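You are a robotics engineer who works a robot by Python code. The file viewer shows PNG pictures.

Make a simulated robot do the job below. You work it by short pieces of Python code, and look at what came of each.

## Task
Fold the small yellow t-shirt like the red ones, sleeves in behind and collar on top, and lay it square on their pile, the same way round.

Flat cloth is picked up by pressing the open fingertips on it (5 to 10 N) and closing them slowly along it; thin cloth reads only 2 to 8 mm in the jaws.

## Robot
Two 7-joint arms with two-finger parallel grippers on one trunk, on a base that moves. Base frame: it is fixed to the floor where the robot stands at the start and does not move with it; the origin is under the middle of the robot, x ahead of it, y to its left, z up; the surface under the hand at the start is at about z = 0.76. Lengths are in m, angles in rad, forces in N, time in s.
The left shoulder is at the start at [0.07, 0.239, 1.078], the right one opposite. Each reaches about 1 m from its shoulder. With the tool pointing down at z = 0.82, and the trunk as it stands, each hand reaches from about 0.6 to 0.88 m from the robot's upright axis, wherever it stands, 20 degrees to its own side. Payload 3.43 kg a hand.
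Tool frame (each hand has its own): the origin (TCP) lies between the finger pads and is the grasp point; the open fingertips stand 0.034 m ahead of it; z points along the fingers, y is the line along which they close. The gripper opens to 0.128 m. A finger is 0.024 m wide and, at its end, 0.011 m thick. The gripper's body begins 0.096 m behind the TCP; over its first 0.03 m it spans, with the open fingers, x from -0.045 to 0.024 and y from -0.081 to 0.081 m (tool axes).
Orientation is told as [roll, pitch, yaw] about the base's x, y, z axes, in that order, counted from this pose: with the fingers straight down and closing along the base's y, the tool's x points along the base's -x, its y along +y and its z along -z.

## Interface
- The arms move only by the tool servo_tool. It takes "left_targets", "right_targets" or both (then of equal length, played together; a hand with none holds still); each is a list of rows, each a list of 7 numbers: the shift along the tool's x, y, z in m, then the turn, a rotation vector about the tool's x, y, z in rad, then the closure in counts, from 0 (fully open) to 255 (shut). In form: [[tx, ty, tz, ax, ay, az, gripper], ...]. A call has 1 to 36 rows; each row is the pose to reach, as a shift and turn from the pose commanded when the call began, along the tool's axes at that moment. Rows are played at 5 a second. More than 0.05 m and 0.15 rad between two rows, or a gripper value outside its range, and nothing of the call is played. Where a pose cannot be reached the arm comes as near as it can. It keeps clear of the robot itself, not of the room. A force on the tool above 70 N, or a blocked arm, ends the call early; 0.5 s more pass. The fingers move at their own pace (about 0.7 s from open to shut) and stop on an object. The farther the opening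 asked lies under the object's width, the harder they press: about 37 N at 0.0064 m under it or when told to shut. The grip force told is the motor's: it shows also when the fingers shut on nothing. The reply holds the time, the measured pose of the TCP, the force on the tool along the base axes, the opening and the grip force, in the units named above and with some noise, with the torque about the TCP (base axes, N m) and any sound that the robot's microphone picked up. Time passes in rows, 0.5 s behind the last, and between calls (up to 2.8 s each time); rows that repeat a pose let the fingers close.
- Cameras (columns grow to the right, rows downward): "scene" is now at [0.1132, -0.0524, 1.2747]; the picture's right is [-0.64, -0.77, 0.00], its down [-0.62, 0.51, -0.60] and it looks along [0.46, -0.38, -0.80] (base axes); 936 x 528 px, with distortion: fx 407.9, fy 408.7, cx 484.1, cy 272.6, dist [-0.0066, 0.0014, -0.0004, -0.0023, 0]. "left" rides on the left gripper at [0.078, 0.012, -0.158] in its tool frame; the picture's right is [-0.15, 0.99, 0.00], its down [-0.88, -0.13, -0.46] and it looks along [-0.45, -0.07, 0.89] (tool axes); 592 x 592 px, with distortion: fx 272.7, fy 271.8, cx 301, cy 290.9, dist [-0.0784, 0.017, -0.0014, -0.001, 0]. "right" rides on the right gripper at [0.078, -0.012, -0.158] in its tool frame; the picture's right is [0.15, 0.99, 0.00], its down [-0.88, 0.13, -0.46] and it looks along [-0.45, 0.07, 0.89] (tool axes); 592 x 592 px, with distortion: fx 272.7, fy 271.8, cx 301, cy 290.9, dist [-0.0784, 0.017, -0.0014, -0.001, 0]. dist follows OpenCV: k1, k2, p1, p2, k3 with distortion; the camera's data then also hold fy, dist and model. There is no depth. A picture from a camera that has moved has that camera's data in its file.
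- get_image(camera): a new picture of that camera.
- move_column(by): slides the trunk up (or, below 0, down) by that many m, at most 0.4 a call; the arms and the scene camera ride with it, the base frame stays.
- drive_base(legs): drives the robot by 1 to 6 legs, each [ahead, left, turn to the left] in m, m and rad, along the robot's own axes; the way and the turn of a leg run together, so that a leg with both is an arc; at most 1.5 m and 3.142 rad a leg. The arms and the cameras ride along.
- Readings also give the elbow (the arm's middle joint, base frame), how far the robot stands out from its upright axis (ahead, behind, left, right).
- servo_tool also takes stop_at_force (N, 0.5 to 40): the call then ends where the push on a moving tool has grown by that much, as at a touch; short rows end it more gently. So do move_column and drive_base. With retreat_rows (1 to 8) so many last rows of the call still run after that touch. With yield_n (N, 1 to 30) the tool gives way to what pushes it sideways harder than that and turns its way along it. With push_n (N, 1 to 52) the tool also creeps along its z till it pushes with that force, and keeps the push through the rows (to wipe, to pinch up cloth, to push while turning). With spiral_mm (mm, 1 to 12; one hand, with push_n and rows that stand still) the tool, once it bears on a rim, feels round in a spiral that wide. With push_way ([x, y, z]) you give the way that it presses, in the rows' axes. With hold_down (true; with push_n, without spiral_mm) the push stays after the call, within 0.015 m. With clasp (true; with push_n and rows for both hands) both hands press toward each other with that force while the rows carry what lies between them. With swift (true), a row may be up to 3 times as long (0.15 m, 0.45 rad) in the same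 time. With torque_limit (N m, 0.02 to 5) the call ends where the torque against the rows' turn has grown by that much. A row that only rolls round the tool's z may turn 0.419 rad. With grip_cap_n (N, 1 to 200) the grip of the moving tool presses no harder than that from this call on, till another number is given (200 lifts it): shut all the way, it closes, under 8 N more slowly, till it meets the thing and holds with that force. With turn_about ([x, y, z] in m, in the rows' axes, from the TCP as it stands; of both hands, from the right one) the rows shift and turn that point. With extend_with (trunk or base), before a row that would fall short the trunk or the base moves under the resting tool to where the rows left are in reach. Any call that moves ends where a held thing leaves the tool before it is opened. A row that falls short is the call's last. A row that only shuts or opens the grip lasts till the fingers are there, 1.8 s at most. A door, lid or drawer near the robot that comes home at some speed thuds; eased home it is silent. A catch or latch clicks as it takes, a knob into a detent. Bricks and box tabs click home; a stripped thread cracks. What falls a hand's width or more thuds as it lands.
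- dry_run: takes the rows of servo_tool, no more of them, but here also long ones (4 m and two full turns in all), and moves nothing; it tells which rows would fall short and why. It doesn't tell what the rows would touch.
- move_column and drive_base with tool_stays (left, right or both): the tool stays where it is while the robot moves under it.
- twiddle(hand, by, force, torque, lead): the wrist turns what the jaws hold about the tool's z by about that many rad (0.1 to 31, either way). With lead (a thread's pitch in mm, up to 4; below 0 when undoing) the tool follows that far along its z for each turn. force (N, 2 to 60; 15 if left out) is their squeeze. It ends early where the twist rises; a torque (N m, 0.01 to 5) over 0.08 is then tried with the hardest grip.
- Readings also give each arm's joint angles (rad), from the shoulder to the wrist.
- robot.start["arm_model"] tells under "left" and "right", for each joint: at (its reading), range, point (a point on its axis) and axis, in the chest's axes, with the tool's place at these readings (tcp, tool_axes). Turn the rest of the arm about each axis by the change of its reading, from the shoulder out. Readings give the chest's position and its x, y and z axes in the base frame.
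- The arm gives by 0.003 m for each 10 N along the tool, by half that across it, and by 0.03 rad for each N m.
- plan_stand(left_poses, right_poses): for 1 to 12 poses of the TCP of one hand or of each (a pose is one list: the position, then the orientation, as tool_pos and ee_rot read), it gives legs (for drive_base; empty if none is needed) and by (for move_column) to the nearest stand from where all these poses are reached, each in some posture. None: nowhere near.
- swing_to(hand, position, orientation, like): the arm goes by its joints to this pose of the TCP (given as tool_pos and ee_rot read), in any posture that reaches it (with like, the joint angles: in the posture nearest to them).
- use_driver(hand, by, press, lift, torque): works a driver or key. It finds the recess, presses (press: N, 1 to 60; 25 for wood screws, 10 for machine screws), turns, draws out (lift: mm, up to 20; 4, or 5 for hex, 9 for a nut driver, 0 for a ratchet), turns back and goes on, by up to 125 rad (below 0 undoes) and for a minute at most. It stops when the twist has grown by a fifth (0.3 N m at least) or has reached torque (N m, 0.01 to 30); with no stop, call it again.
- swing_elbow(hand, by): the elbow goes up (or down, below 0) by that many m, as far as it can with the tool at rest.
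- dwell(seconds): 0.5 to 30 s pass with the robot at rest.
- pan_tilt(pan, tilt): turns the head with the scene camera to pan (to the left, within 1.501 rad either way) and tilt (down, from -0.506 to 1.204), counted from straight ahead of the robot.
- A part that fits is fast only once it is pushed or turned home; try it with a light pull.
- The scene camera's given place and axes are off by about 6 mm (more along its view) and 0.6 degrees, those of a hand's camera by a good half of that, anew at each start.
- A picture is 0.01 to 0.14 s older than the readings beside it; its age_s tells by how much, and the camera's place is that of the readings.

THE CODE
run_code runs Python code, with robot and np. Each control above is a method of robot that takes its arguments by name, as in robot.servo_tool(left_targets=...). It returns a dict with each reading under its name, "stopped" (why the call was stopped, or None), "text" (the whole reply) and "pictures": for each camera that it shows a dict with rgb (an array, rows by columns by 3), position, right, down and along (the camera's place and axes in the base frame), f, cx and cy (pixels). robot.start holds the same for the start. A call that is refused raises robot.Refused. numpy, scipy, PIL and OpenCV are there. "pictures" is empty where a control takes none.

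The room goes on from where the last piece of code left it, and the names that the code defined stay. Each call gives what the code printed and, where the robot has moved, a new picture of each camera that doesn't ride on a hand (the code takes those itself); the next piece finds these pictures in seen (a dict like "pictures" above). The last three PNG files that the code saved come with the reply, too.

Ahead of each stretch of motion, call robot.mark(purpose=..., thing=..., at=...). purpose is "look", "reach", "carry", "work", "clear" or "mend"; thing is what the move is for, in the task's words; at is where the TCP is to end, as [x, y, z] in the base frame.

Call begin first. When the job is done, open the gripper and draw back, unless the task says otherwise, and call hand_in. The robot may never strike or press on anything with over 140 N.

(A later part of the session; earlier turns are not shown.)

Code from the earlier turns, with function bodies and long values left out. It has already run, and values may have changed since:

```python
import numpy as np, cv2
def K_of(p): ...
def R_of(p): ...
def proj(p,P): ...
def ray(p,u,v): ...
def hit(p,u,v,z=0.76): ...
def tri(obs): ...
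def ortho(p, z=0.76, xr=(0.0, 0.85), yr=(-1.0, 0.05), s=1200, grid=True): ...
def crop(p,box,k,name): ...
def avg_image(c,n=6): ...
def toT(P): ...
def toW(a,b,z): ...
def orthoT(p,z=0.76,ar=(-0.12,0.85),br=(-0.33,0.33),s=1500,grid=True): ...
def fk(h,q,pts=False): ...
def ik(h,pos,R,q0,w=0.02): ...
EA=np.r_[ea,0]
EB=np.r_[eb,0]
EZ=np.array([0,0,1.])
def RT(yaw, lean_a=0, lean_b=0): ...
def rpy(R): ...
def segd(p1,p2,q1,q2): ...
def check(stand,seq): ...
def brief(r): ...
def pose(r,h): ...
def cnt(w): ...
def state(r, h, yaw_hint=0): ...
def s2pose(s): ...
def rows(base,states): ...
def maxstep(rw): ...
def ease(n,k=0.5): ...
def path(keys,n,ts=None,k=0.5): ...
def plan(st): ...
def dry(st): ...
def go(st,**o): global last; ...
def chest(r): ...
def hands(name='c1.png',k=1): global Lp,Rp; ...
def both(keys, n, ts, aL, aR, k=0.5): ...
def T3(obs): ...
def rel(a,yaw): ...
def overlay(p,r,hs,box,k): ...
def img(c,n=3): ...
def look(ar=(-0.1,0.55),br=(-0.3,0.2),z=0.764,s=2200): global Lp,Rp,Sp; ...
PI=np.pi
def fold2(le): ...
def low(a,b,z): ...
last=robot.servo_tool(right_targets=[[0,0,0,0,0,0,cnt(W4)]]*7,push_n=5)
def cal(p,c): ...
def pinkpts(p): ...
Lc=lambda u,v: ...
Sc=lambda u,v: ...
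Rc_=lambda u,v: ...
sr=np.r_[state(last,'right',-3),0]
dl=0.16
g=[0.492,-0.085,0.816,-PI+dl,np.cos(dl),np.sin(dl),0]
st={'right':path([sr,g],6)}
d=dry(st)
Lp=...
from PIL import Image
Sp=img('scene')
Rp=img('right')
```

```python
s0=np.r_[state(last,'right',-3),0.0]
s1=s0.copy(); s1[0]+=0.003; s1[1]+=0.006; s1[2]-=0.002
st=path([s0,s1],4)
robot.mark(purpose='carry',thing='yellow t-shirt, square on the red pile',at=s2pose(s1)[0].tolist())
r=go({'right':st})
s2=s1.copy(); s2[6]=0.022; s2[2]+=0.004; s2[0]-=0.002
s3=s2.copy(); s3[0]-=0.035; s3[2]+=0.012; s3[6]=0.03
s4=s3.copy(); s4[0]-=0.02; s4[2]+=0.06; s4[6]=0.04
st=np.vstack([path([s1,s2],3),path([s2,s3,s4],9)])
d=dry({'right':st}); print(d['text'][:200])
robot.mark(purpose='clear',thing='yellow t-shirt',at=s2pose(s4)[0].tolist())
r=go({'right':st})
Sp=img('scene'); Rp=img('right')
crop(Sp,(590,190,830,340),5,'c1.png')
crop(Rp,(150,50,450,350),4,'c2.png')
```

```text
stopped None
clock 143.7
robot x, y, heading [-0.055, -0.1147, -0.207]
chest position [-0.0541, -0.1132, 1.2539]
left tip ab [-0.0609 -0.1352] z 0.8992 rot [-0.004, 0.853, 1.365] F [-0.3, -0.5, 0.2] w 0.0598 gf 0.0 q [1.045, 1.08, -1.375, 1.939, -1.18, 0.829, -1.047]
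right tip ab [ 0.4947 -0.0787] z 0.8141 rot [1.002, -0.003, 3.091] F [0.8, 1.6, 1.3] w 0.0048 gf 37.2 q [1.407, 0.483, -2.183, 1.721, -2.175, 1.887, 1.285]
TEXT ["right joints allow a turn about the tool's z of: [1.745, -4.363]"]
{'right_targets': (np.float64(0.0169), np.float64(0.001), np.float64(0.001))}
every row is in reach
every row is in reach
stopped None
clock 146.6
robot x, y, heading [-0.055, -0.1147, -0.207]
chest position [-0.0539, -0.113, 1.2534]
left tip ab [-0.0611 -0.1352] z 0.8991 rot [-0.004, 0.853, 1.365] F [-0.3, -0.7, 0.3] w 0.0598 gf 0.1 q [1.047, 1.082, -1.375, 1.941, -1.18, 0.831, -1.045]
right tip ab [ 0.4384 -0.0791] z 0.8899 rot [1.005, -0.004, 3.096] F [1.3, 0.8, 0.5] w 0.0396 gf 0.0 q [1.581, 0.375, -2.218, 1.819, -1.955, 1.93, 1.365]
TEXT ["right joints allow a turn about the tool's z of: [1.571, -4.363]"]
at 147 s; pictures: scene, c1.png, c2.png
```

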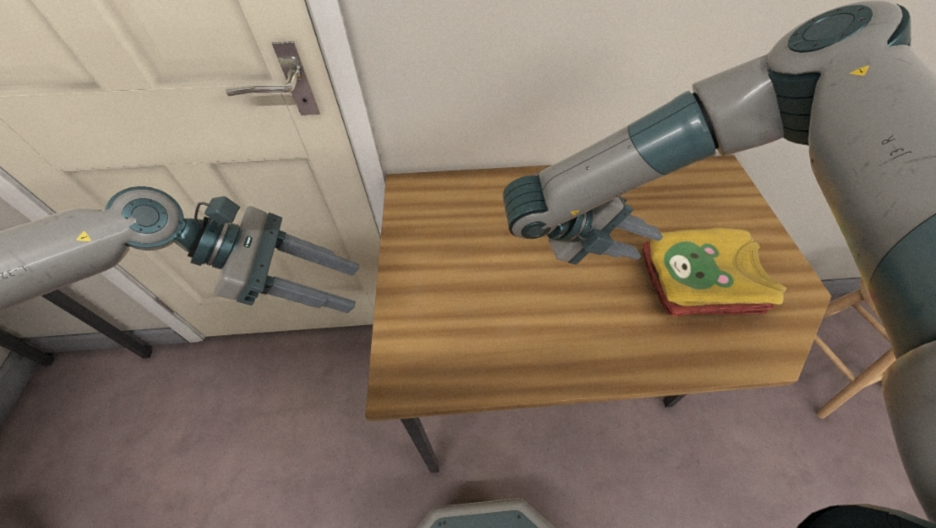

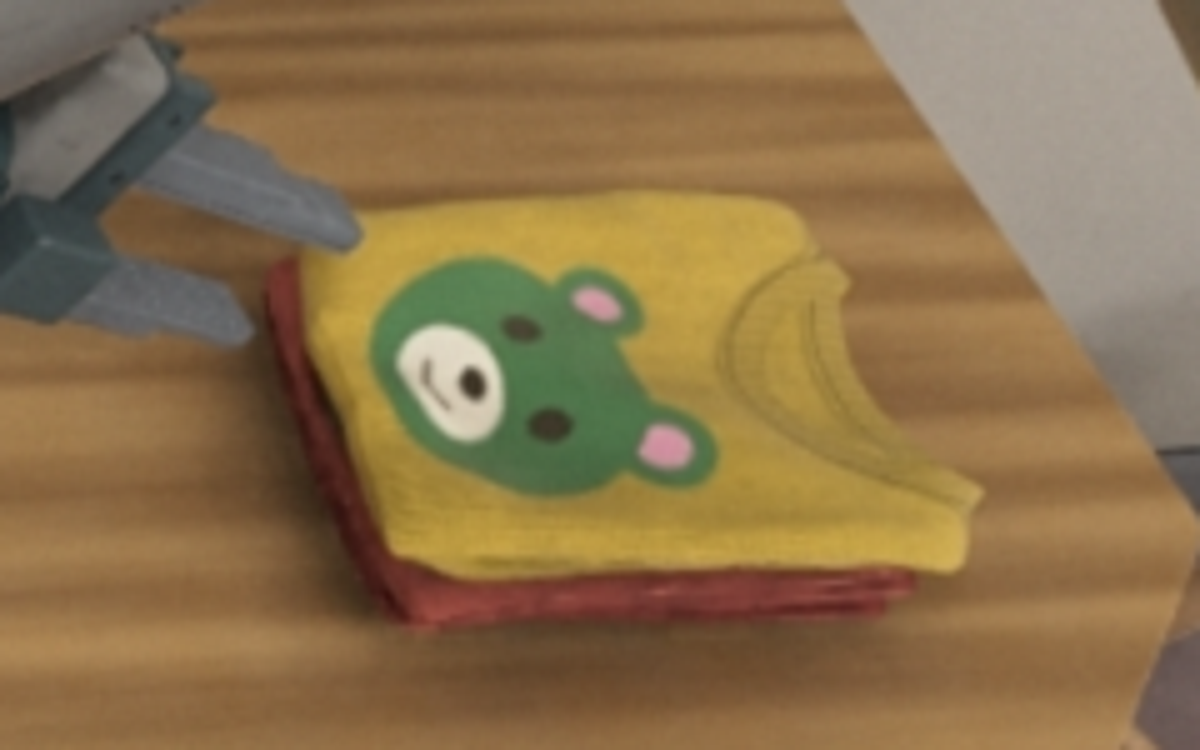

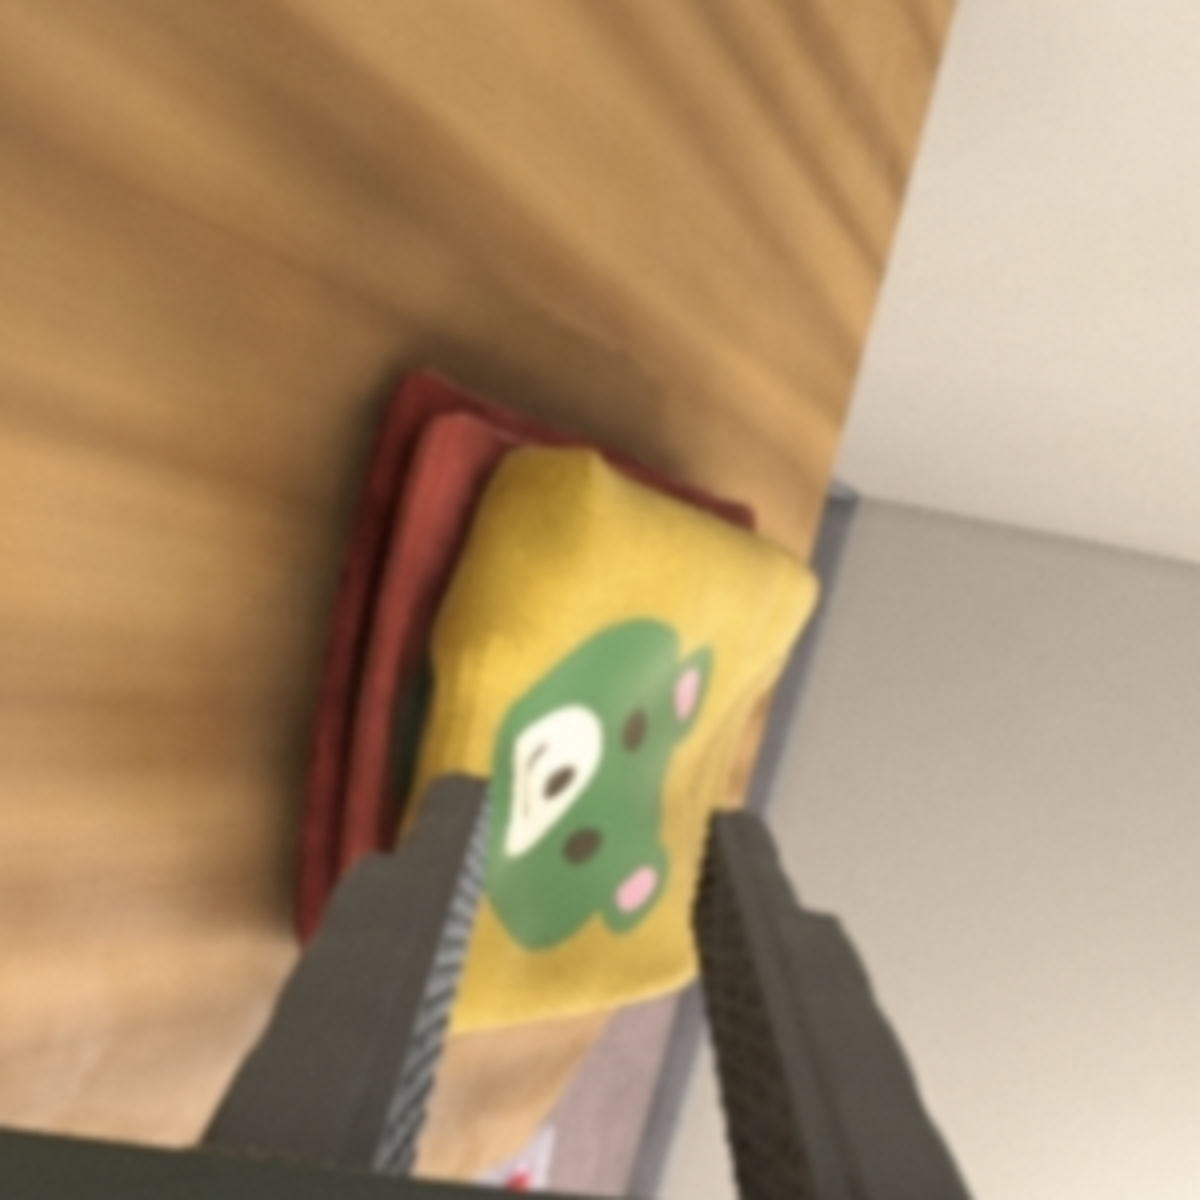

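```python
def sp(u,v): return (Sp,590+u/5-.5,190+v/5-.5)
def rp(u,v): return (Rp,150+u/4-.5,50+v/4-.5)
for n,a,b in [('nose',(473,383),(560,782)),('far eye',(521,329),(635,730)),('near eye',(549,425),(583,846)),('far ear',(597,304),(686,692)),('near ear',(666,448),(637,888)),('far sh',(785,203),(815,580)),('far fold',(335,218),(595,452))]:
    print(n,T3([sp(*a),rp(*b)]))
print(toT(Rp['position']),Rp['position'][2],toT(Sp['position']))
```

```text
nose (array([ 0.5343, -0.0886,  0.8264]), array([0.0013, 0.0013]))
far eye (array([ 0.5568, -0.0706,  0.8346]), array([0.0012, 0.0012]))
near eye (array([ 0.5556, -0.1102,  0.8272]), array([0.001, 0.001]))
far ear (array([ 0.5937, -0.0586,  0.831 ]), array([0.0015, 0.0015]))
near ear (array([ 0.5914, -0.1272,  0.8325]), array([0.0009, 0.0009]))
far sh (array([ 0.6953, -0.0105,  0.8268]), array([0.0017, 0.0017]))
far fold (array([ 0.5098, -0.0017,  0.8267]), array([0.0004, 0.0004]))
[ 0.25966574 -0.02992871] 0.983 [ 0.11406436 -0.51934612]
at 147 s; pictures: none, as the robot has not moved
```

```python
s0=np.r_[state(last,'right',-3),0.04]
for end in [(0.76,-0.08,0.86,-PI,-0.9,0,0.04),(0.76,-0.08,0.85,-PI,-1.1,0,0.04),(0.75,-0.08,0.85,-PI-0.5,-1.0,0,0.04),(0.75,-0.08,0.85,-PI-1.0,-1.0,0,0.04),(0.75,-0.08,0.85,-PI-PI/2,-0.9,0,0.04),(0.75,-0.08,0.85,-PI/2,-0.9,0,0.04)]:
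    mid=(s0+np.array(end))/2; mid[2]=0.90
    st=path([s0,mid,end],26)
    try:
        d=dry({'right':st}); print(end,d['text'][:300].replace('\n',' | '))
    except Exception as e: print(end,e)
    P,R=s2pose(np.array(end)); c=P+R@np.array([0.078,-0.012,-0.158]); print('   cam',toT(c),c[2])
```

```text
{'right_targets': (np.float64(0.0191), np.float64(0.094), np.float64(0.094))}
right hand would fall short: row 23, 24, 25, 26 (row 23: the arm is stretched; short by 0.008 m and 0.035 rad; no clear posture reaches the last pose from here; it does with the base 0.071 m ahead and -0.071 to the left and the trunk moved by -0.15; it does with the tool turned by [-0.401, -0.14, -0.297] rad about the base axes; with extend_with the robot looks for a place from which the rows are in reach)
(0.76, -0.08, 0.86, -3.141592653589793, -0.9, 0, 0.04) right hand would fall short: row 23, 24, 25, 26 (row 23: the arm is stretched; short by 0.008 m and 0.035 rad; no clear posture reaches the last pose from here; it does with the base 0.071 m ahead and -0.071 to the left and the trunk moved by -0.15; it does with the tool turned by [-0.401, -0.14, -0
   cam [ 0.90293945 -0.002     ] 0.9887490368234974
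{'right_targets': (np.float64(0.0194), np.float64(0.104), np.float64(0.104))}
right hand would fall short: row 22, 23, 24, 25, 26 (row 22: the arm is stretched; short by 0.017 m and 0.087 rad; no clear posture reaches the last pose from here; it does with the base 0.141 m ahead and -0.141 to the left; with extend_with the robot looks for a place from which the rows are in reach)
(0.76, -0.08, 0.85, -3.141592653589793, -1.1, 0, 0.04) right hand would fall short: row 22, 23, 24, 25, 26 (row 22: the arm is stretched; short by 0.017 m and 0.087 rad; no clear posture reaches the last pose from here; it does with the base 0.141 m ahead and -0.141 to the left; with extend_with the robot looks for a place from which the rows are in rea
   cam [ 0.92566866 -0.002     ] 0.947784943634448
{'right_targets': (np.float64(0.0187), np.float64(0.105), np.float64(0.105))}
right hand would fall short: row 22, 23, 24, 25, 26 (row 22: the arm is stretched; short by 0.003 m and 0.017 rad; no clear posture reaches the last pose from here; it does with the base 0.071 m ahead and -0.071 to the left and the trunk moved by -0.15; with extend_with the robot looks for a place from which the rows are in reach)
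(0.75, -0.08, 0.85, -3.641592653589793, -1.0, 0, 0.04) right hand would fall short: row 22, 23, 24, 25, 26 (row 22: the arm is stretched; short by 0.003 m and 0.017 rad; no clear posture reaches the last pose from here; it does with the base 0.071 m ahead and -0.071 to the left and the trunk moved by -0.15; with extend_with the robot looks for a place f
   cam [ 0.92607722 -0.00579545] 0.9311325968292482
{'right_targets': (np.float64(0.0187), np.float64(0.116), np.float64(0.117))}
right hand would fall short: row 22, 23, 24, 25, 26 (row 22: the arm is stretched; short by 0.003 m and 0.017 rad; no clear posture reaches the last pose from here; it does with the base 0.071 m ahead and -0.071 to the left and the trunk moved by -0.15; with extend_with the robot looks for a place from which the rows are in reach)
(0.75, -0.08, 0.85, -4.141592653589793, -1.0, 0, 0.04) right hand would fall short: row 22, 23, 24, 25, 26 (row 22: the arm is stretched; short by 0.003 m and 0.017 rad; no clear posture reaches the last pose from here; it does with the base 0.071 m ahead and -0.071 to the left and the trunk moved by -0.15; with extend_with the robot looks for a place f
   cam [ 0.94352191 -0.02775877] 0.9039641006622984
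{'right_targets': (np.float64(0.0186), np.float64(0.129), np.float64(0.131))}
right hand would fall short: row 23, 24, 25, 26 (row 23: the arm is stretched; short by 0.006 m and 0.035 rad; no clear posture reaches the last pose from here; it does with the base 0.071 m ahead and -0.071 to the left and the trunk moved by -0.15; it does with the tool turned by [-0.401, -0.14, -0.297] rad about the base axes; with extend_with the robot looks for a place from which the rows are in reach)
(0.75, -0.08, 0.85, -4.71238898038469, -0.9, 0, 0.04) right hand would fall short: row 23, 24, 25, 26 (row 23: the arm is stretched; short by 0.006 m and 0.035 rad; no clear posture reaches the last pose from here; it does with the base 0.071 m ahead and -0.071 to the left and the trunk moved by -0.15; it does with the tool turned by [-0.401, -0.14, -0
   cam [ 0.94888434 -0.068     ] 0.9082496149570238
{'right_targets': (np.float64(0.0186), np.float64(0.114), np.float64(0.115))}
right hand would fall short: row 23, 24, 25, 26 (row 23: the arm is stretched; short by 0.006 m and 0.035 rad; no clear posture reaches the last pose from here; it does with the base 0.071 m ahead and -0.071 to the left and the trunk moved by -0.15; it does with the tool turned by [-0.401, -0.14, -0.297] rad about the base axes; with extend_with the robot looks for a place from which the rows are in reach)
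(0.75, -0.08, 0.85, -1.5707963267948966, -0.9, 0, 0.04) right hand would fall short: row 23, 24, 25, 26 (row 23: the arm is stretched; short by 0.006 m and 0.035 rad; no clear posture reaches the last pose from here; it does with the base 0.071 m ahead and -0.071 to the left and the trunk moved by -0.15; it does with the tool turned by [-0.401, -0.14, -0
   cam [ 0.85191319 -0.092     ] 1.0304486128589112
at 147 s; pictures: scene
```

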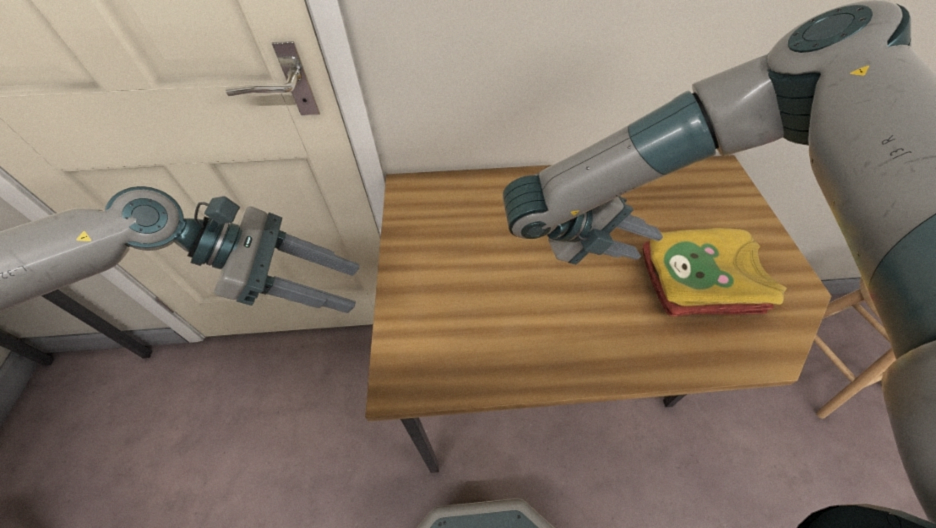

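```python
import io,contextlib
def qd(st):
    with contextlib.redirect_stdout(io.StringIO()):
        try: d=dry({'right':st})
        except Exception as e: return str(e)
    return d['text'][:130].replace('\n',' | ')
for end in [(0.72,-0.12,0.86,-PI,-0.9,0.3,0.06),(0.72,-0.13,0.86,-PI-0.5,-0.95,0.4,0.06),(0.72,-0.14,0.86,-PI-0.8,-0.95,0.5,0.06),(0.73,-0.16,0.85,-PI-0.8,-1.0,0.5,0.06),(0.74,-0.17,0.84,-PI-0.6,-1.05,0.6,0.06),(0.74,-0.17,0.84,-PI-1.0,-1.0,0.6,0.06)]:
    mid=(s0+np.array(end))/2; mid[2]=0.90
    st=path([s0,mid,end],26)
    P,R=s2pose(np.array(end)); c=P+R@np.array([0.078,-0.012,-0.158]); print(np.round(end,2),qd(st),'   cam',toT(c),c[2], 'z',R[:,2]@EA,R[:,2]@EB,R[2,2])
```

```text
[ 0.72 -0.12  0.86 -3.14 -0.9   0.3   0.06] every row is in reach    cam [ 0.87029154 -0.09609718] 1.0011846578009194 z -0.7709464354234788 0.2569821451411596 -0.582753610702225
[ 0.72 -0.13  0.86 -3.64 -0.95  0.4   0.06] every row is in reach    cam [ 0.90044485 -0.12046099] 0.9621795724530673 z -0.7904852229553757 0.33283588334963193 -0.5141530774429538
[ 0.72 -0.14  0.86 -3.94 -0.95  0.5   0.06] every row is in reach    cam [ 0.91099934 -0.15252547] 0.9403390673758719 z -0.7777522194845821 0.4093432734129381 -0.47701107911492713
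[ 0.73 -0.16  0.85 -3.94 -1.    0.5   0.06] every row is in reach    cam [ 0.92476662 -0.17063527] 0.9210271428870428 z -0.8043066272155581 0.402153313607779 -0.43745121073259896
[ 0.74 -0.17  0.84 -3.74 -1.05  0.6   0.06] every row is in reach    cam [ 0.93324581 -0.18976681] 0.9131937704002534 z -0.8121392949434938 0.4640795971105678 -0.353638082160813
[ 0.74 -0.17  0.84 -4.14 -1.    0.6   0.06] every row is in reach    cam [ 0.93809922 -0.20112763] 0.8936634960807819 z -0.7882568801208972 0.4729541280725383 -0.39365655549122314
at 147 s; pictures: scene
```

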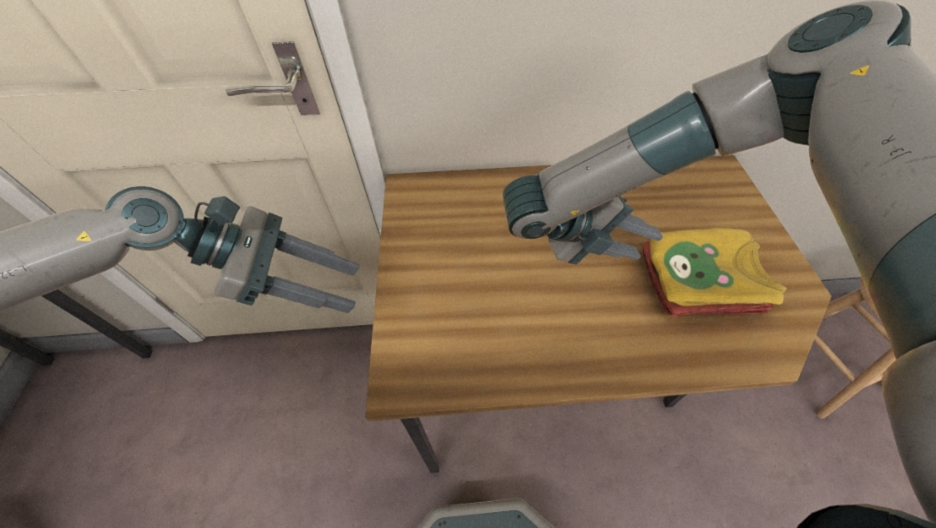

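```python
def ray(p,u,v):
    K=np.array([[p['f'],0,p['cx']],[0,p.get('fy',p['f']),p['cy']],[0,0,1]]); D=np.array(p.get('dist',[0]*5),float)
    x,y=cv2.undistortPoints(np.array([[[u,v]]],float),K,D)[0,0]
    d=x*np.array(p['right'])+y*np.array(p['down'])+np.array(p['along']); return np.array(p['position']),d
def onz(p,u,v,z):
    o,d=ray(p,u,v); return toT(o+d*(z-o[2])/d[2])
print(onz(Sp,822,415,0),onz(Sp,860,290,0.45),onz(Sp,885,365,0.2))
crop(Sp,(760,200,936,450),4,'c1.png')
end=np.array((0.745,-0.17,0.845,-4.14,-1.0,0.58,0.06))
mid=(s0+end)/2; mid[2]=0.905; mid[1]=-0.10
st=path([s0,mid,end],24)
for s in st[::2]:
    P,R=s2pose(s); f=[P+0.034*R[:,2]+k*(s[6]/2+0.011)*R[:,1] for k in(-1,1)]
    print(np.round(s,3),[(np.round(toT(q),3).tolist(),round(q[2],3)) for q in f])
print(qd(st))
```

```text
[ 1.34787807 -0.18966492] [1.2822578  0.04761674] [ 1.47671958 -0.09745395]
[ 0.445 -0.079  0.892 -3.003  0.946  0.17   0.04 ] [([0.428, -0.081], np.float64(0.866)), ([0.463, -0.077], np.float64(0.917))]
[ 0.463 -0.08   0.896 -3.071  0.83   0.195  0.042] [([0.442, -0.08], np.float64(0.872)), ([0.485, -0.08], np.float64(0.92))]
[ 0.486 -0.082  0.9   -3.158  0.682  0.226  0.043] [([0.461, -0.079], np.float64(0.88)), ([0.512, -0.085], np.float64(0.92))]
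[ 0.513 -0.085  0.903 -3.26   0.507  0.263  0.045] [([0.484, -0.079], np.float64(0.888)), ([0.542, -0.091], np.float64(0.918))]
[ 0.543 -0.09   0.905 -3.374  0.311  0.304  0.047] [([0.511, -0.081], np.float64(0.897)), ([0.575, -0.099], np.float64(0.912))]
[ 0.575 -0.097  0.905 -3.496  0.103  0.348  0.049] [([0.542, -0.084], np.float64(0.906)), ([0.609, -0.109], np.float64(0.904))]
[ 0.608 -0.104  0.904 -3.62  -0.11   0.393  0.051] [([0.576, -0.089], np.float64(0.914)), ([0.64, -0.119], np.float64(0.894))]
[ 0.64  -0.115  0.897 -3.742 -0.319  0.437  0.053] [([0.612, -0.098], np.float64(0.916)), ([0.668, -0.132], np.float64(0.879))]
[ 0.67  -0.128  0.886 -3.856 -0.515  0.478  0.055] [([0.648, -0.109], np.float64(0.911)), ([0.693, -0.147], np.float64(0.861))]
[ 0.697 -0.142  0.873 -3.959 -0.69   0.515  0.057] [([0.681, -0.121], np.float64(0.903)), ([0.713, -0.163], np.float64(0.844))]
[ 0.72  -0.155  0.86  -4.045 -0.838  0.546  0.058] [([0.71, -0.133], np.float64(0.892)), ([0.73, -0.177], np.float64(0.828))]
[ 0.738 -0.166  0.849 -4.113 -0.954  0.57   0.06 ] [([0.733, -0.143], np.float64(0.883)), ([0.743, -0.189], np.float64(0.816))]
every row is in reach
at 147 s; pictures: scene, c1.png
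```

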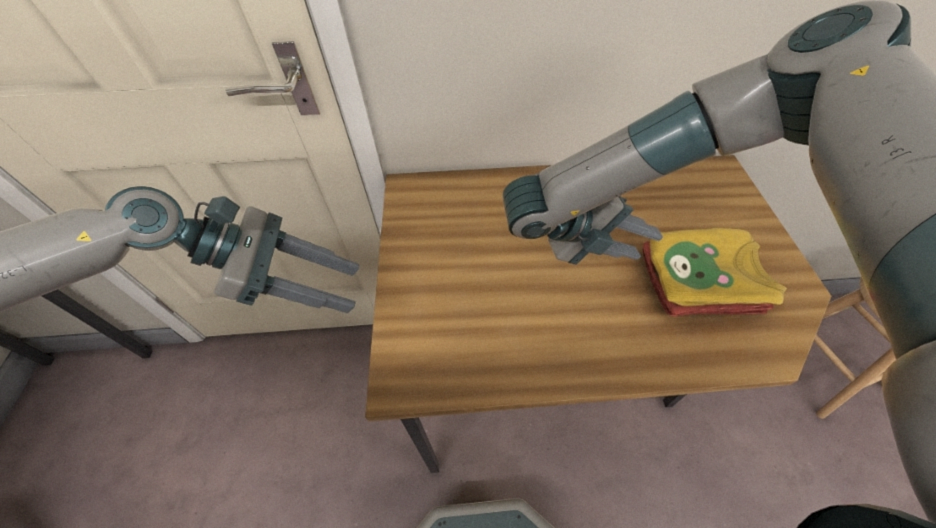

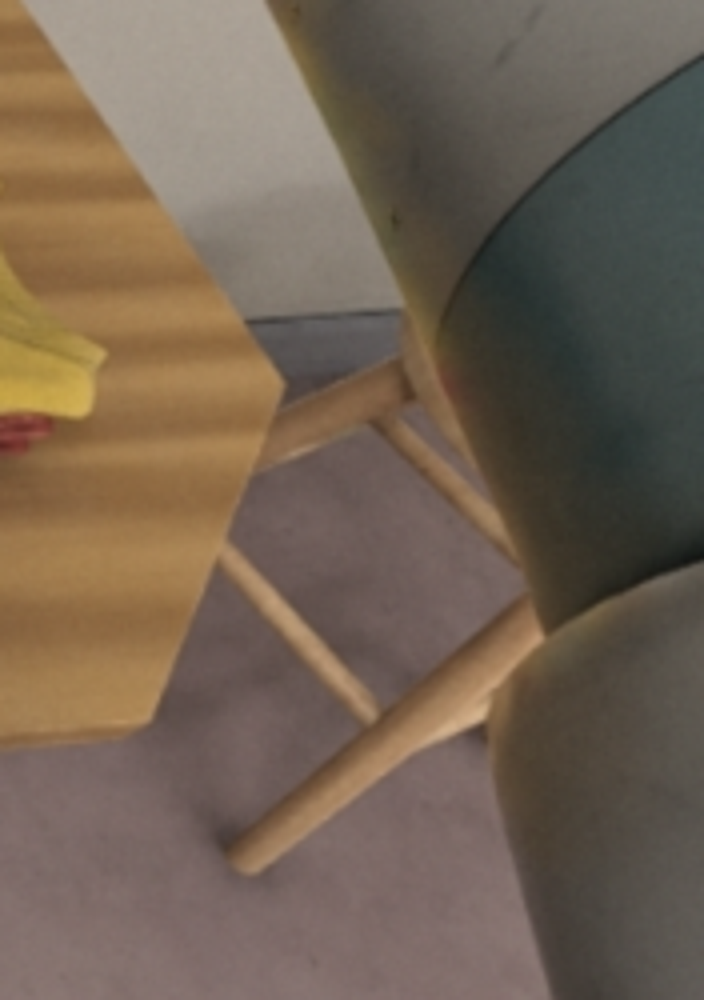

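```python
end=np.array((0.75,-0.17,0.848,-4.14,-1.0,0.58,0.035))
mid=(s0+end)/2; mid[2]=0.905; mid[1]=-0.10
k2=0.2*s0+0.8*end; k2[2]=0.893
st=path([s0,mid,k2,end],22,ts=[0,0.5,0.8,1])
print(qd(st))
robot.mark(purpose='look',thing='folded yellow t-shirt on the pile',at=s2pose(end)[0].tolist())
r=go({'right':st[:11]})
Rtop=img('right')
r=go({'right':st[11:]})
Rend=img('right')
Image.fromarray(Rtop['rgb']).resize((1184,1184),Image.LANCZOS).save('c1.png')
Image.fromarray(Rend['rgb']).resize((1184,1184),Image.LANCZOS).save('c2.png')
```

```text
every row is in reach
stopped None
clock 149.4
robot x, y, heading [-0.0551, -0.1147, -0.205]
chest position [-0.0555, -0.1145, 1.2555]
left tip ab [-0.0599 -0.1349] z 0.8992 rot [-0.003, 0.852, 1.367] F [-0.3, -0.9, 0.2] w 0.0598 gf 0.1 q [1.044, 1.079, -1.375, 1.932, -1.178, 0.831, -1.052]
right tip ab [ 0.595  -0.1005] z 0.9045 rot [-0.166, 0.337, 2.487] F [0.9, 0.3, 0.0] w 0.0396 gf 0.0 q [1.689, 1.405, -1.991, 2.04, -1.953, 0.997, 1.176]
TEXT ["right joints allow a turn about the tool's z of: [1.745, -4.189]"]
stopped None
clock 153.0
robot x, y, heading [-0.055, -0.1147, -0.205]
chest position [-0.0558, -0.1151, 1.2546]
left tip ab [-0.0593 -0.1353] z 0.8995 rot [-0.003, 0.852, 1.365] F [0.1, -0.7, -0.2] w 0.0598 gf 0.0 q [1.044, 1.079, -1.375, 1.936, -1.178, 0.831, -1.051]
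right tip ab [ 0.7496 -0.1709] z 0.8482 rot [-1.11, -0.433, 2.197] F [-1.2, -1.2, 0.9] w 0.0368 gf 0.0 q [1.08, 1.288, -2.14, 0.75, 0.319, 1.494, -0.319]
TEXT ["right joints allow a turn about the tool's z of: [3.316, -2.793]"]
at 153 s; pictures: scene, c1.png, c2.png
```

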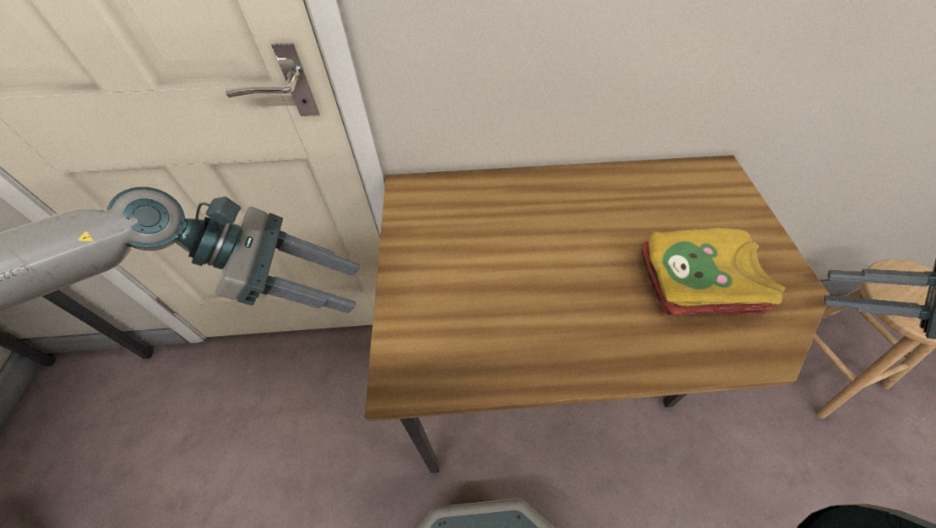

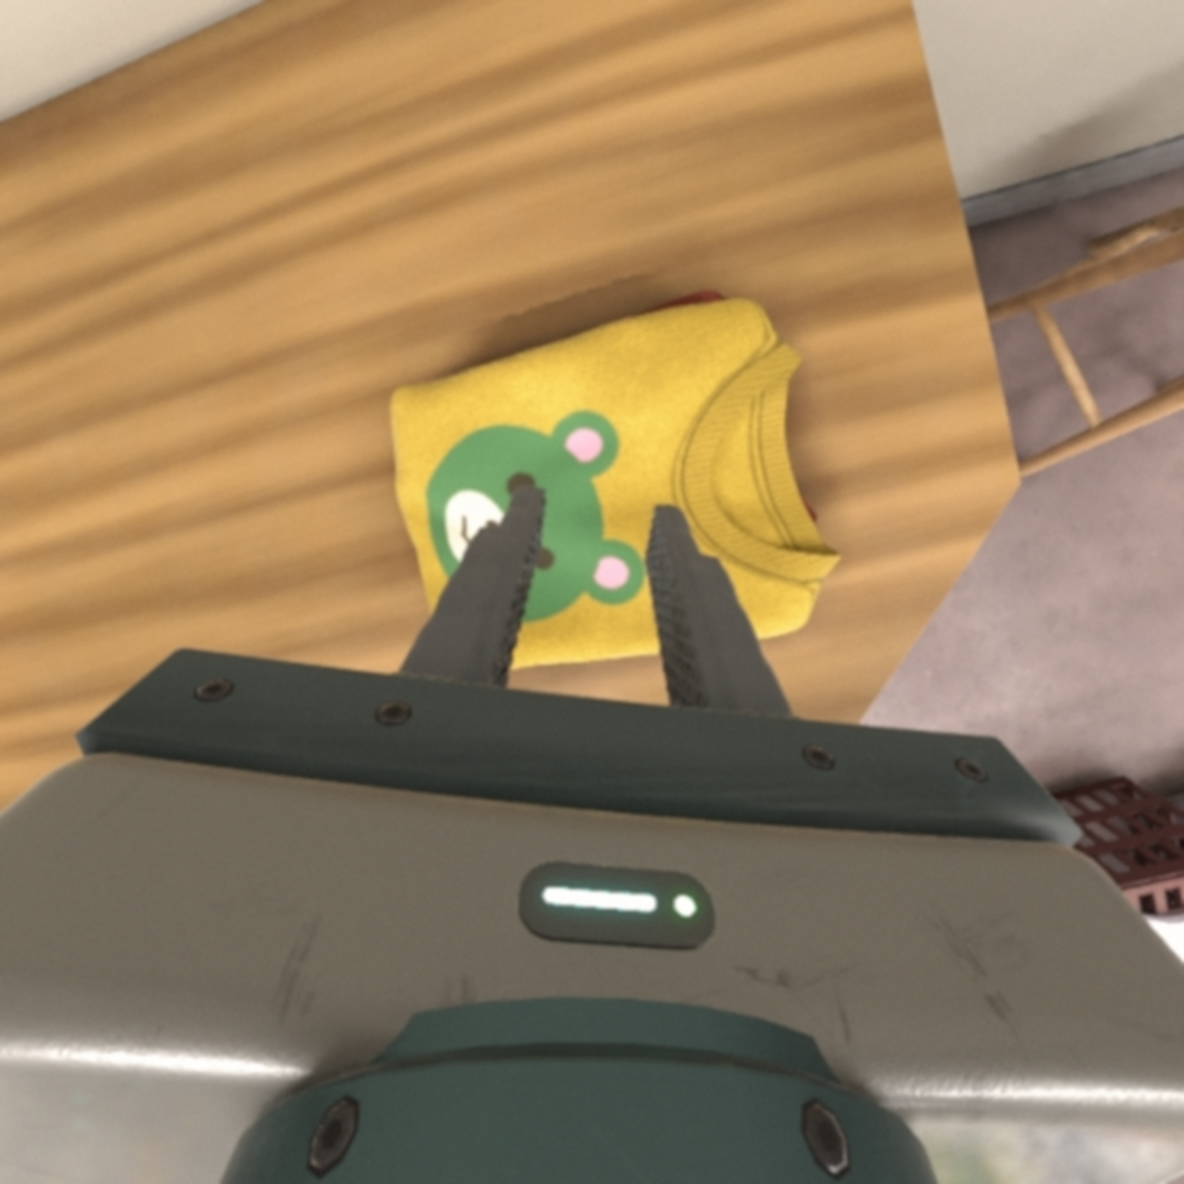

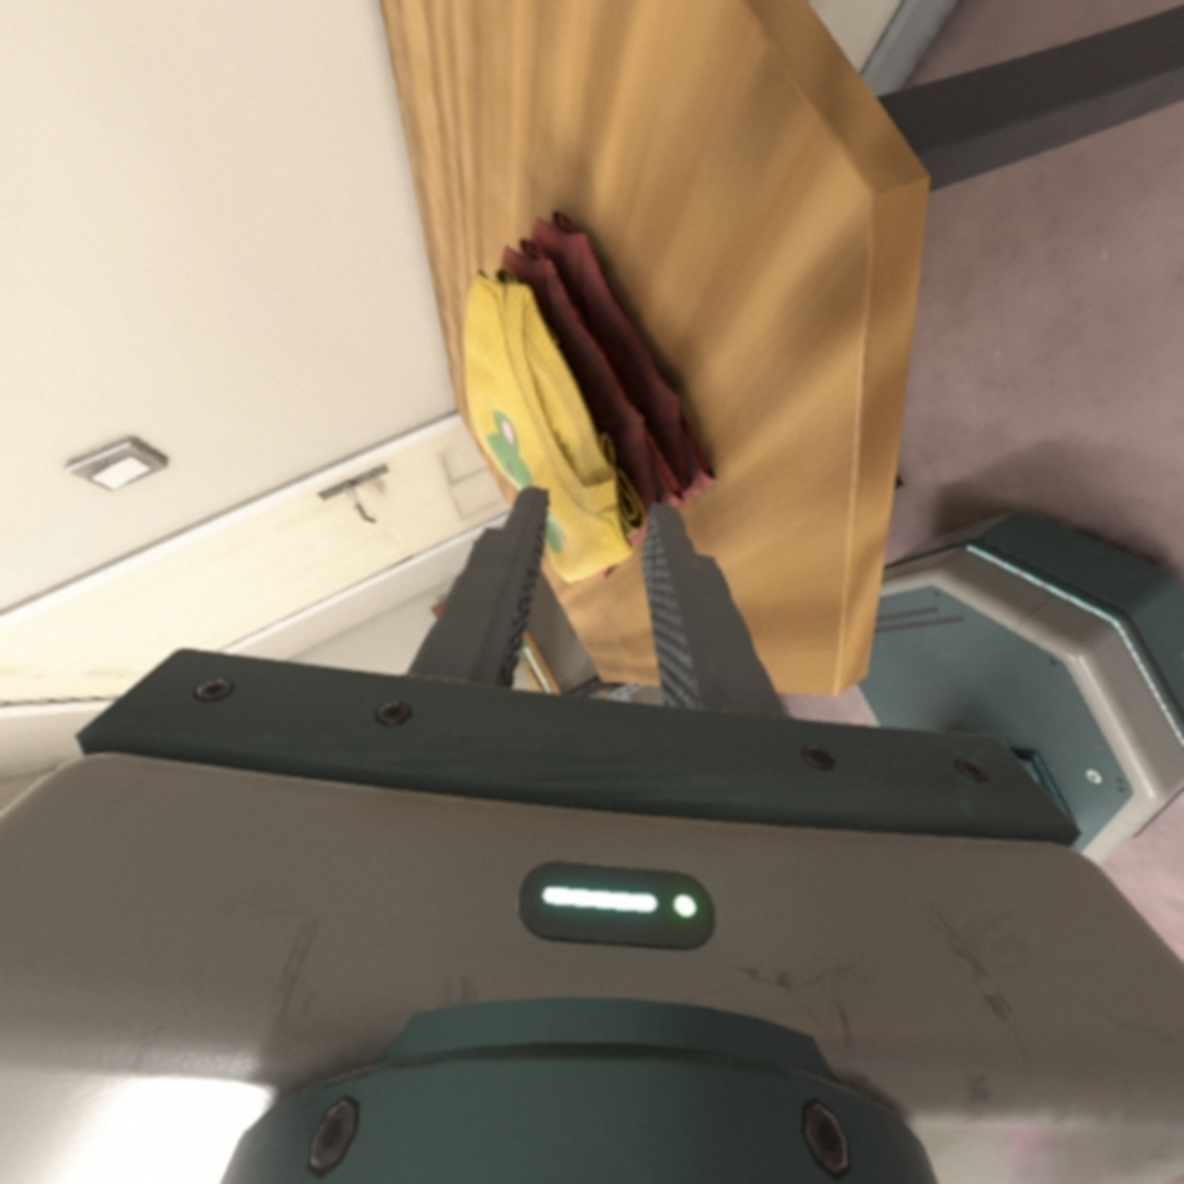

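```python
def virt(p,target,fov=0.95,W=1400,H=700):
    o=np.array(p['position']); z=target-o; z/=np.linalg.norm(z); x=np.cross(z,EZ); x/=np.linalg.norm(x); y=np.cross(z,x)
    f=W/2/np.tan(fov/2); U,V=np.meshgrid(np.arange(W)-W/2,np.arange(H)-H/2)
    Pw=o+0.3*(z+U.ravel()[:,None]/f*x+V.ravel()[:,None]/f*y)
    uv=proj(p,Pw).reshape(H,W,2).astype(np.float32)
    return cv2.remap(p['rgb'],uv[...,0],uv[...,1],cv2.INTER_CUBIC),(o,x,y,z,f,W,H)
ims=[img('right') for _ in range(6)]
Rend=dict(ims[0]); Rend['rgb']=np.mean([i['rgb'].astype(float) for i in ims],0).astype(np.uint8)
v,vc=virt(Rend,toW(0.69,-0.095,0.80))
v=(255*(v/255.)**0.7).astype(np.uint8)
Image.fromarray(v).save('c1.png')
Image.fromarray(orthoT(Rtop,0.825,(0.44,0.76),(-0.23,0.06),3500)).save('c2.png')
```

```text
at 153 s; pictures: c1.png, c2.png
```

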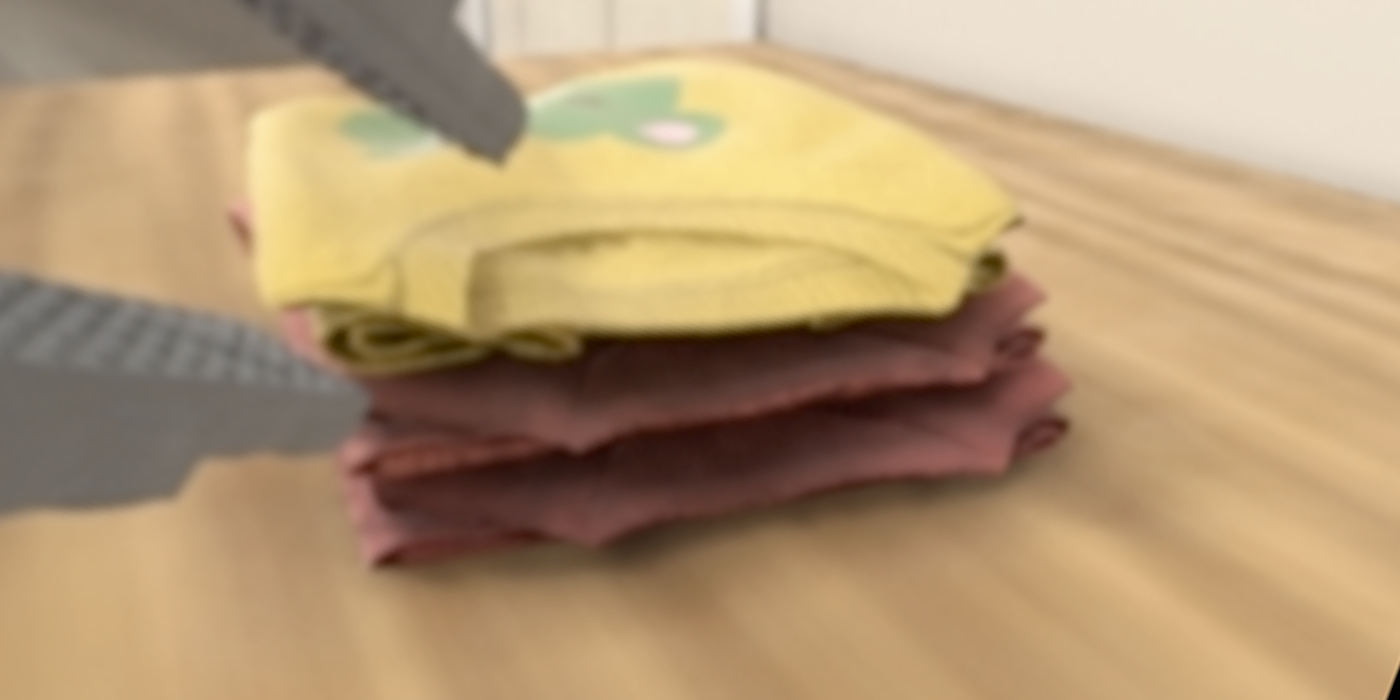

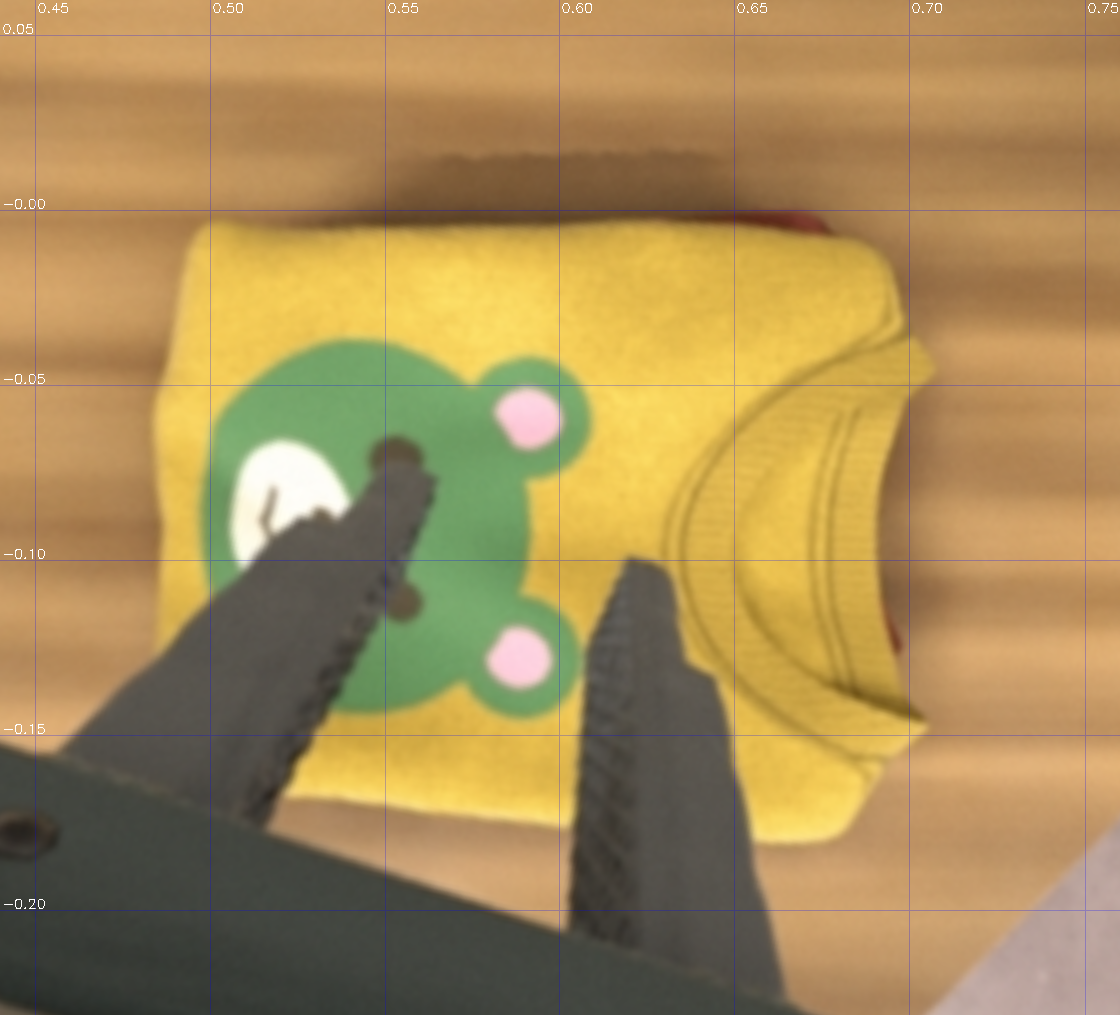

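```python
o,x,y,z,f,W,H=vc
def vray(u,v): return z+(u-W/2)/f*x+(v-H/2)/f*y
for n,(u,v) in dict(hump=(690,62),hump2=(850,110),near=(300,97),farsh=(1020,220),nearsh=(270,303),hemN=(370,372),hemF=(1000,270),redsh=(1045,297),redsh2=(1070,385)).items():
    d=vray(u,v); out=[]
    for a in ((0.50,0.53,0.56,0.60) if n in('hump','hump2','near') else (0.675,0.69)):
        t=(a-toT(o)[0])/(d@EA); P=o+t*d; out.append((a,round(toT(P)[1],3),round(P[2],3)))
    print(n,[tuple(float(k) for k in q) for q in out])
Sp=img('scene')
crop(Sp,(620,210,820,330),6,'c1.png')
```

```text
hump [(0.5, -0.02, 0.833), (0.53, -0.033, 0.837), (0.56, -0.045, 0.842), (0.6, -0.061, 0.848)]
hump2 [(0.5, 0.044, 0.811), (0.53, 0.027, 0.817), (0.56, 0.011, 0.824), (0.6, -0.011, 0.832)]
near [(0.5, -0.154, 0.829), (0.53, -0.157, 0.834), (0.56, -0.16, 0.839), (0.6, -0.164, 0.845)]
farsh [(0.675, -0.003, 0.816), (0.69, -0.014, 0.821)]
nearsh [(0.675, -0.182, 0.817), (0.69, -0.183, 0.822)]
hemN [(0.675, -0.164, 0.8), (0.69, -0.166, 0.805)]
hemF [(0.675, -0.008, 0.804), (0.69, -0.018, 0.809)]
redsh [(0.675, 0.007, 0.795), (0.69, -0.005, 0.801)]
redsh2 [(0.675, 0.017, 0.769), (0.69, 0.005, 0.777)]
at 153 s; pictures: c1.png
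```

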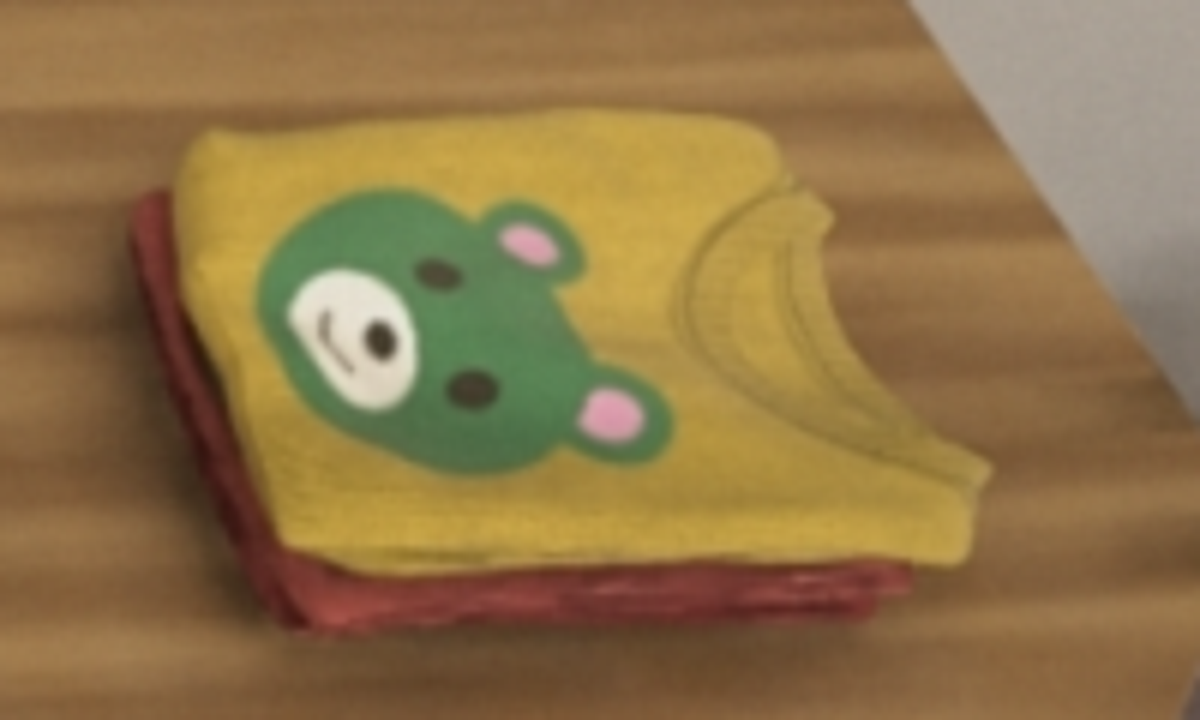

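```python
s0=np.r_[state(last,'right',-4),0.035]; print(s0)
e=np.array((0.524,-0.087,0.845,-1.5*PI,0,0.0,0.10))
k1=0.75*s0+0.25*e; k1[2]=0.895; k1[0]=0.715
k2=0.15*s0+0.85*e; k2[2]=0.885; k2[0]=0.55
st=path([s0,k1,k2,e],16,ts=[0,0.3,0.78,1])
for s in st:
    P,R=s2pose(s); f=[P+0.034*R[:,2]+k*(s[6]/2+0.011)*R[:,1] for k in(-1,1)]
    print([(np.round(toT(q),3).tolist(),float(round(q[2],3))) for q in f])
t=qd(st); print(t)
if 'every row' in t:
    e2=e.copy(); e2[2]=0.805
    robot.mark(purpose='work',thing='pat the fold of the yellow t-shirt flat',at=s2pose(e2)[0].tolist())
    r=go({'right':st})
    r=go({'right':path([e,e2],6,k=0.0)},stop_at_force=6)
    Sp=img('scene'); Rp=img('right')
    crop(Sp,(620,200,820,330),6,'c1.png'); crop(Rp,(130,100,470,380),4,'c2.png')
```

```text
[ 0.74963808 -0.17085593  0.84817678 -4.14842464 -0.99658667  0.58445135  0.035     ]
[([0.746, -0.151], 0.88), ([0.751, -0.186], 0.833)]
[([0.742, -0.147], 0.89), ([0.748, -0.185], 0.843)]
[([0.735, -0.141], 0.901), ([0.743, -0.183], 0.854)]
[([0.726, -0.134], 0.911), ([0.736, -0.181], 0.864)]
[([0.715, -0.126], 0.917), ([0.726, -0.179], 0.871)]
[([0.7, -0.116], 0.917), ([0.713, -0.176], 0.873)]
[([0.674, -0.103], 0.915), ([0.689, -0.173], 0.874)]
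[([0.642, -0.088], 0.911), ([0.658, -0.169], 0.876)]
[([0.608, -0.074], 0.906), ([0.623, -0.165], 0.877)]
[([0.577, -0.06], 0.9), ([0.591, -0.161], 0.879)]
[([0.555, -0.049], 0.894), ([0.565, -0.157], 0.88)]
[([0.543, -0.042], 0.889), ([0.55, -0.154], 0.879)]
[([0.534, -0.036], 0.878), ([0.54, -0.152], 0.872)]
[([0.529, -0.031], 0.866), ([0.532, -0.15], 0.862)]
[([0.526, -0.028], 0.854), ([0.527, -0.149], 0.853)]
[([0.524, -0.026], 0.845), ([0.524, -0.148], 0.845)]
every row is in reach
stopped None
clock 156.9
robot x, y, heading [-0.055, -0.1147, -0.205]
chest position [-0.0548, -0.1144, 1.2577]
left tip ab [-0.0601 -0.1353] z 0.8992 rot [-0.003, 0.852, 1.367] F [-0.2, -0.2, 0.1] w 0.0598 gf 0.0 q [1.04, 1.079, -1.377, 1.934, -1.18, 0.826, -1.054]
right tip ab [ 0.5229 -0.0877] z 0.8451 rot [-0.002, -0.002, 1.367] F [0.3, 0.3, 0.2] w 0.0988 gf 0.0 q [1.691, 1.031, -2.138, 1.78, -1.611, 1.1, 2.311]
TEXT ["right joints allow a turn about the tool's z of: [0.698, -5.236]"]
stopped stopped in row 6 (right hand): the force on the tool changed by as much as was asked; the commanded pose now lies on the row's line, as far along as the tool got
clock 159.3
robot x, y, heading [-0.055, -0.1147, -0.207]
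chest position [-0.0549, -0.114, 1.2577]
left tip ab [-0.0601 -0.1352] z 0.8992 rot [-0.003, 0.852, 1.365] F [0.0, -0.4, 0.5] w 0.0598 gf 0.0 q [1.04, 1.077, -1.377, 1.932, -1.18, 0.827, -1.054]
right tip ab [ 0.524  -0.0863] z 0.8122 rot [-0.004, 0.009, 1.358] F [-0.8, 0.3, 3.7] w 0.0988 gf 0.4 q [1.621, 1.005, -2.136, 1.74, -1.648, 1.052, 2.328]
TEXT ["right joints allow a turn about the tool's z of: [0.698, -5.236]", "stopped in row 6 (right hand): the force on the tool changed by as much as was asked; the commanded pose now lies on the row's line, as far along as the tool got"]
at 159 s; pictures: scene, c1.png, c2.png
```

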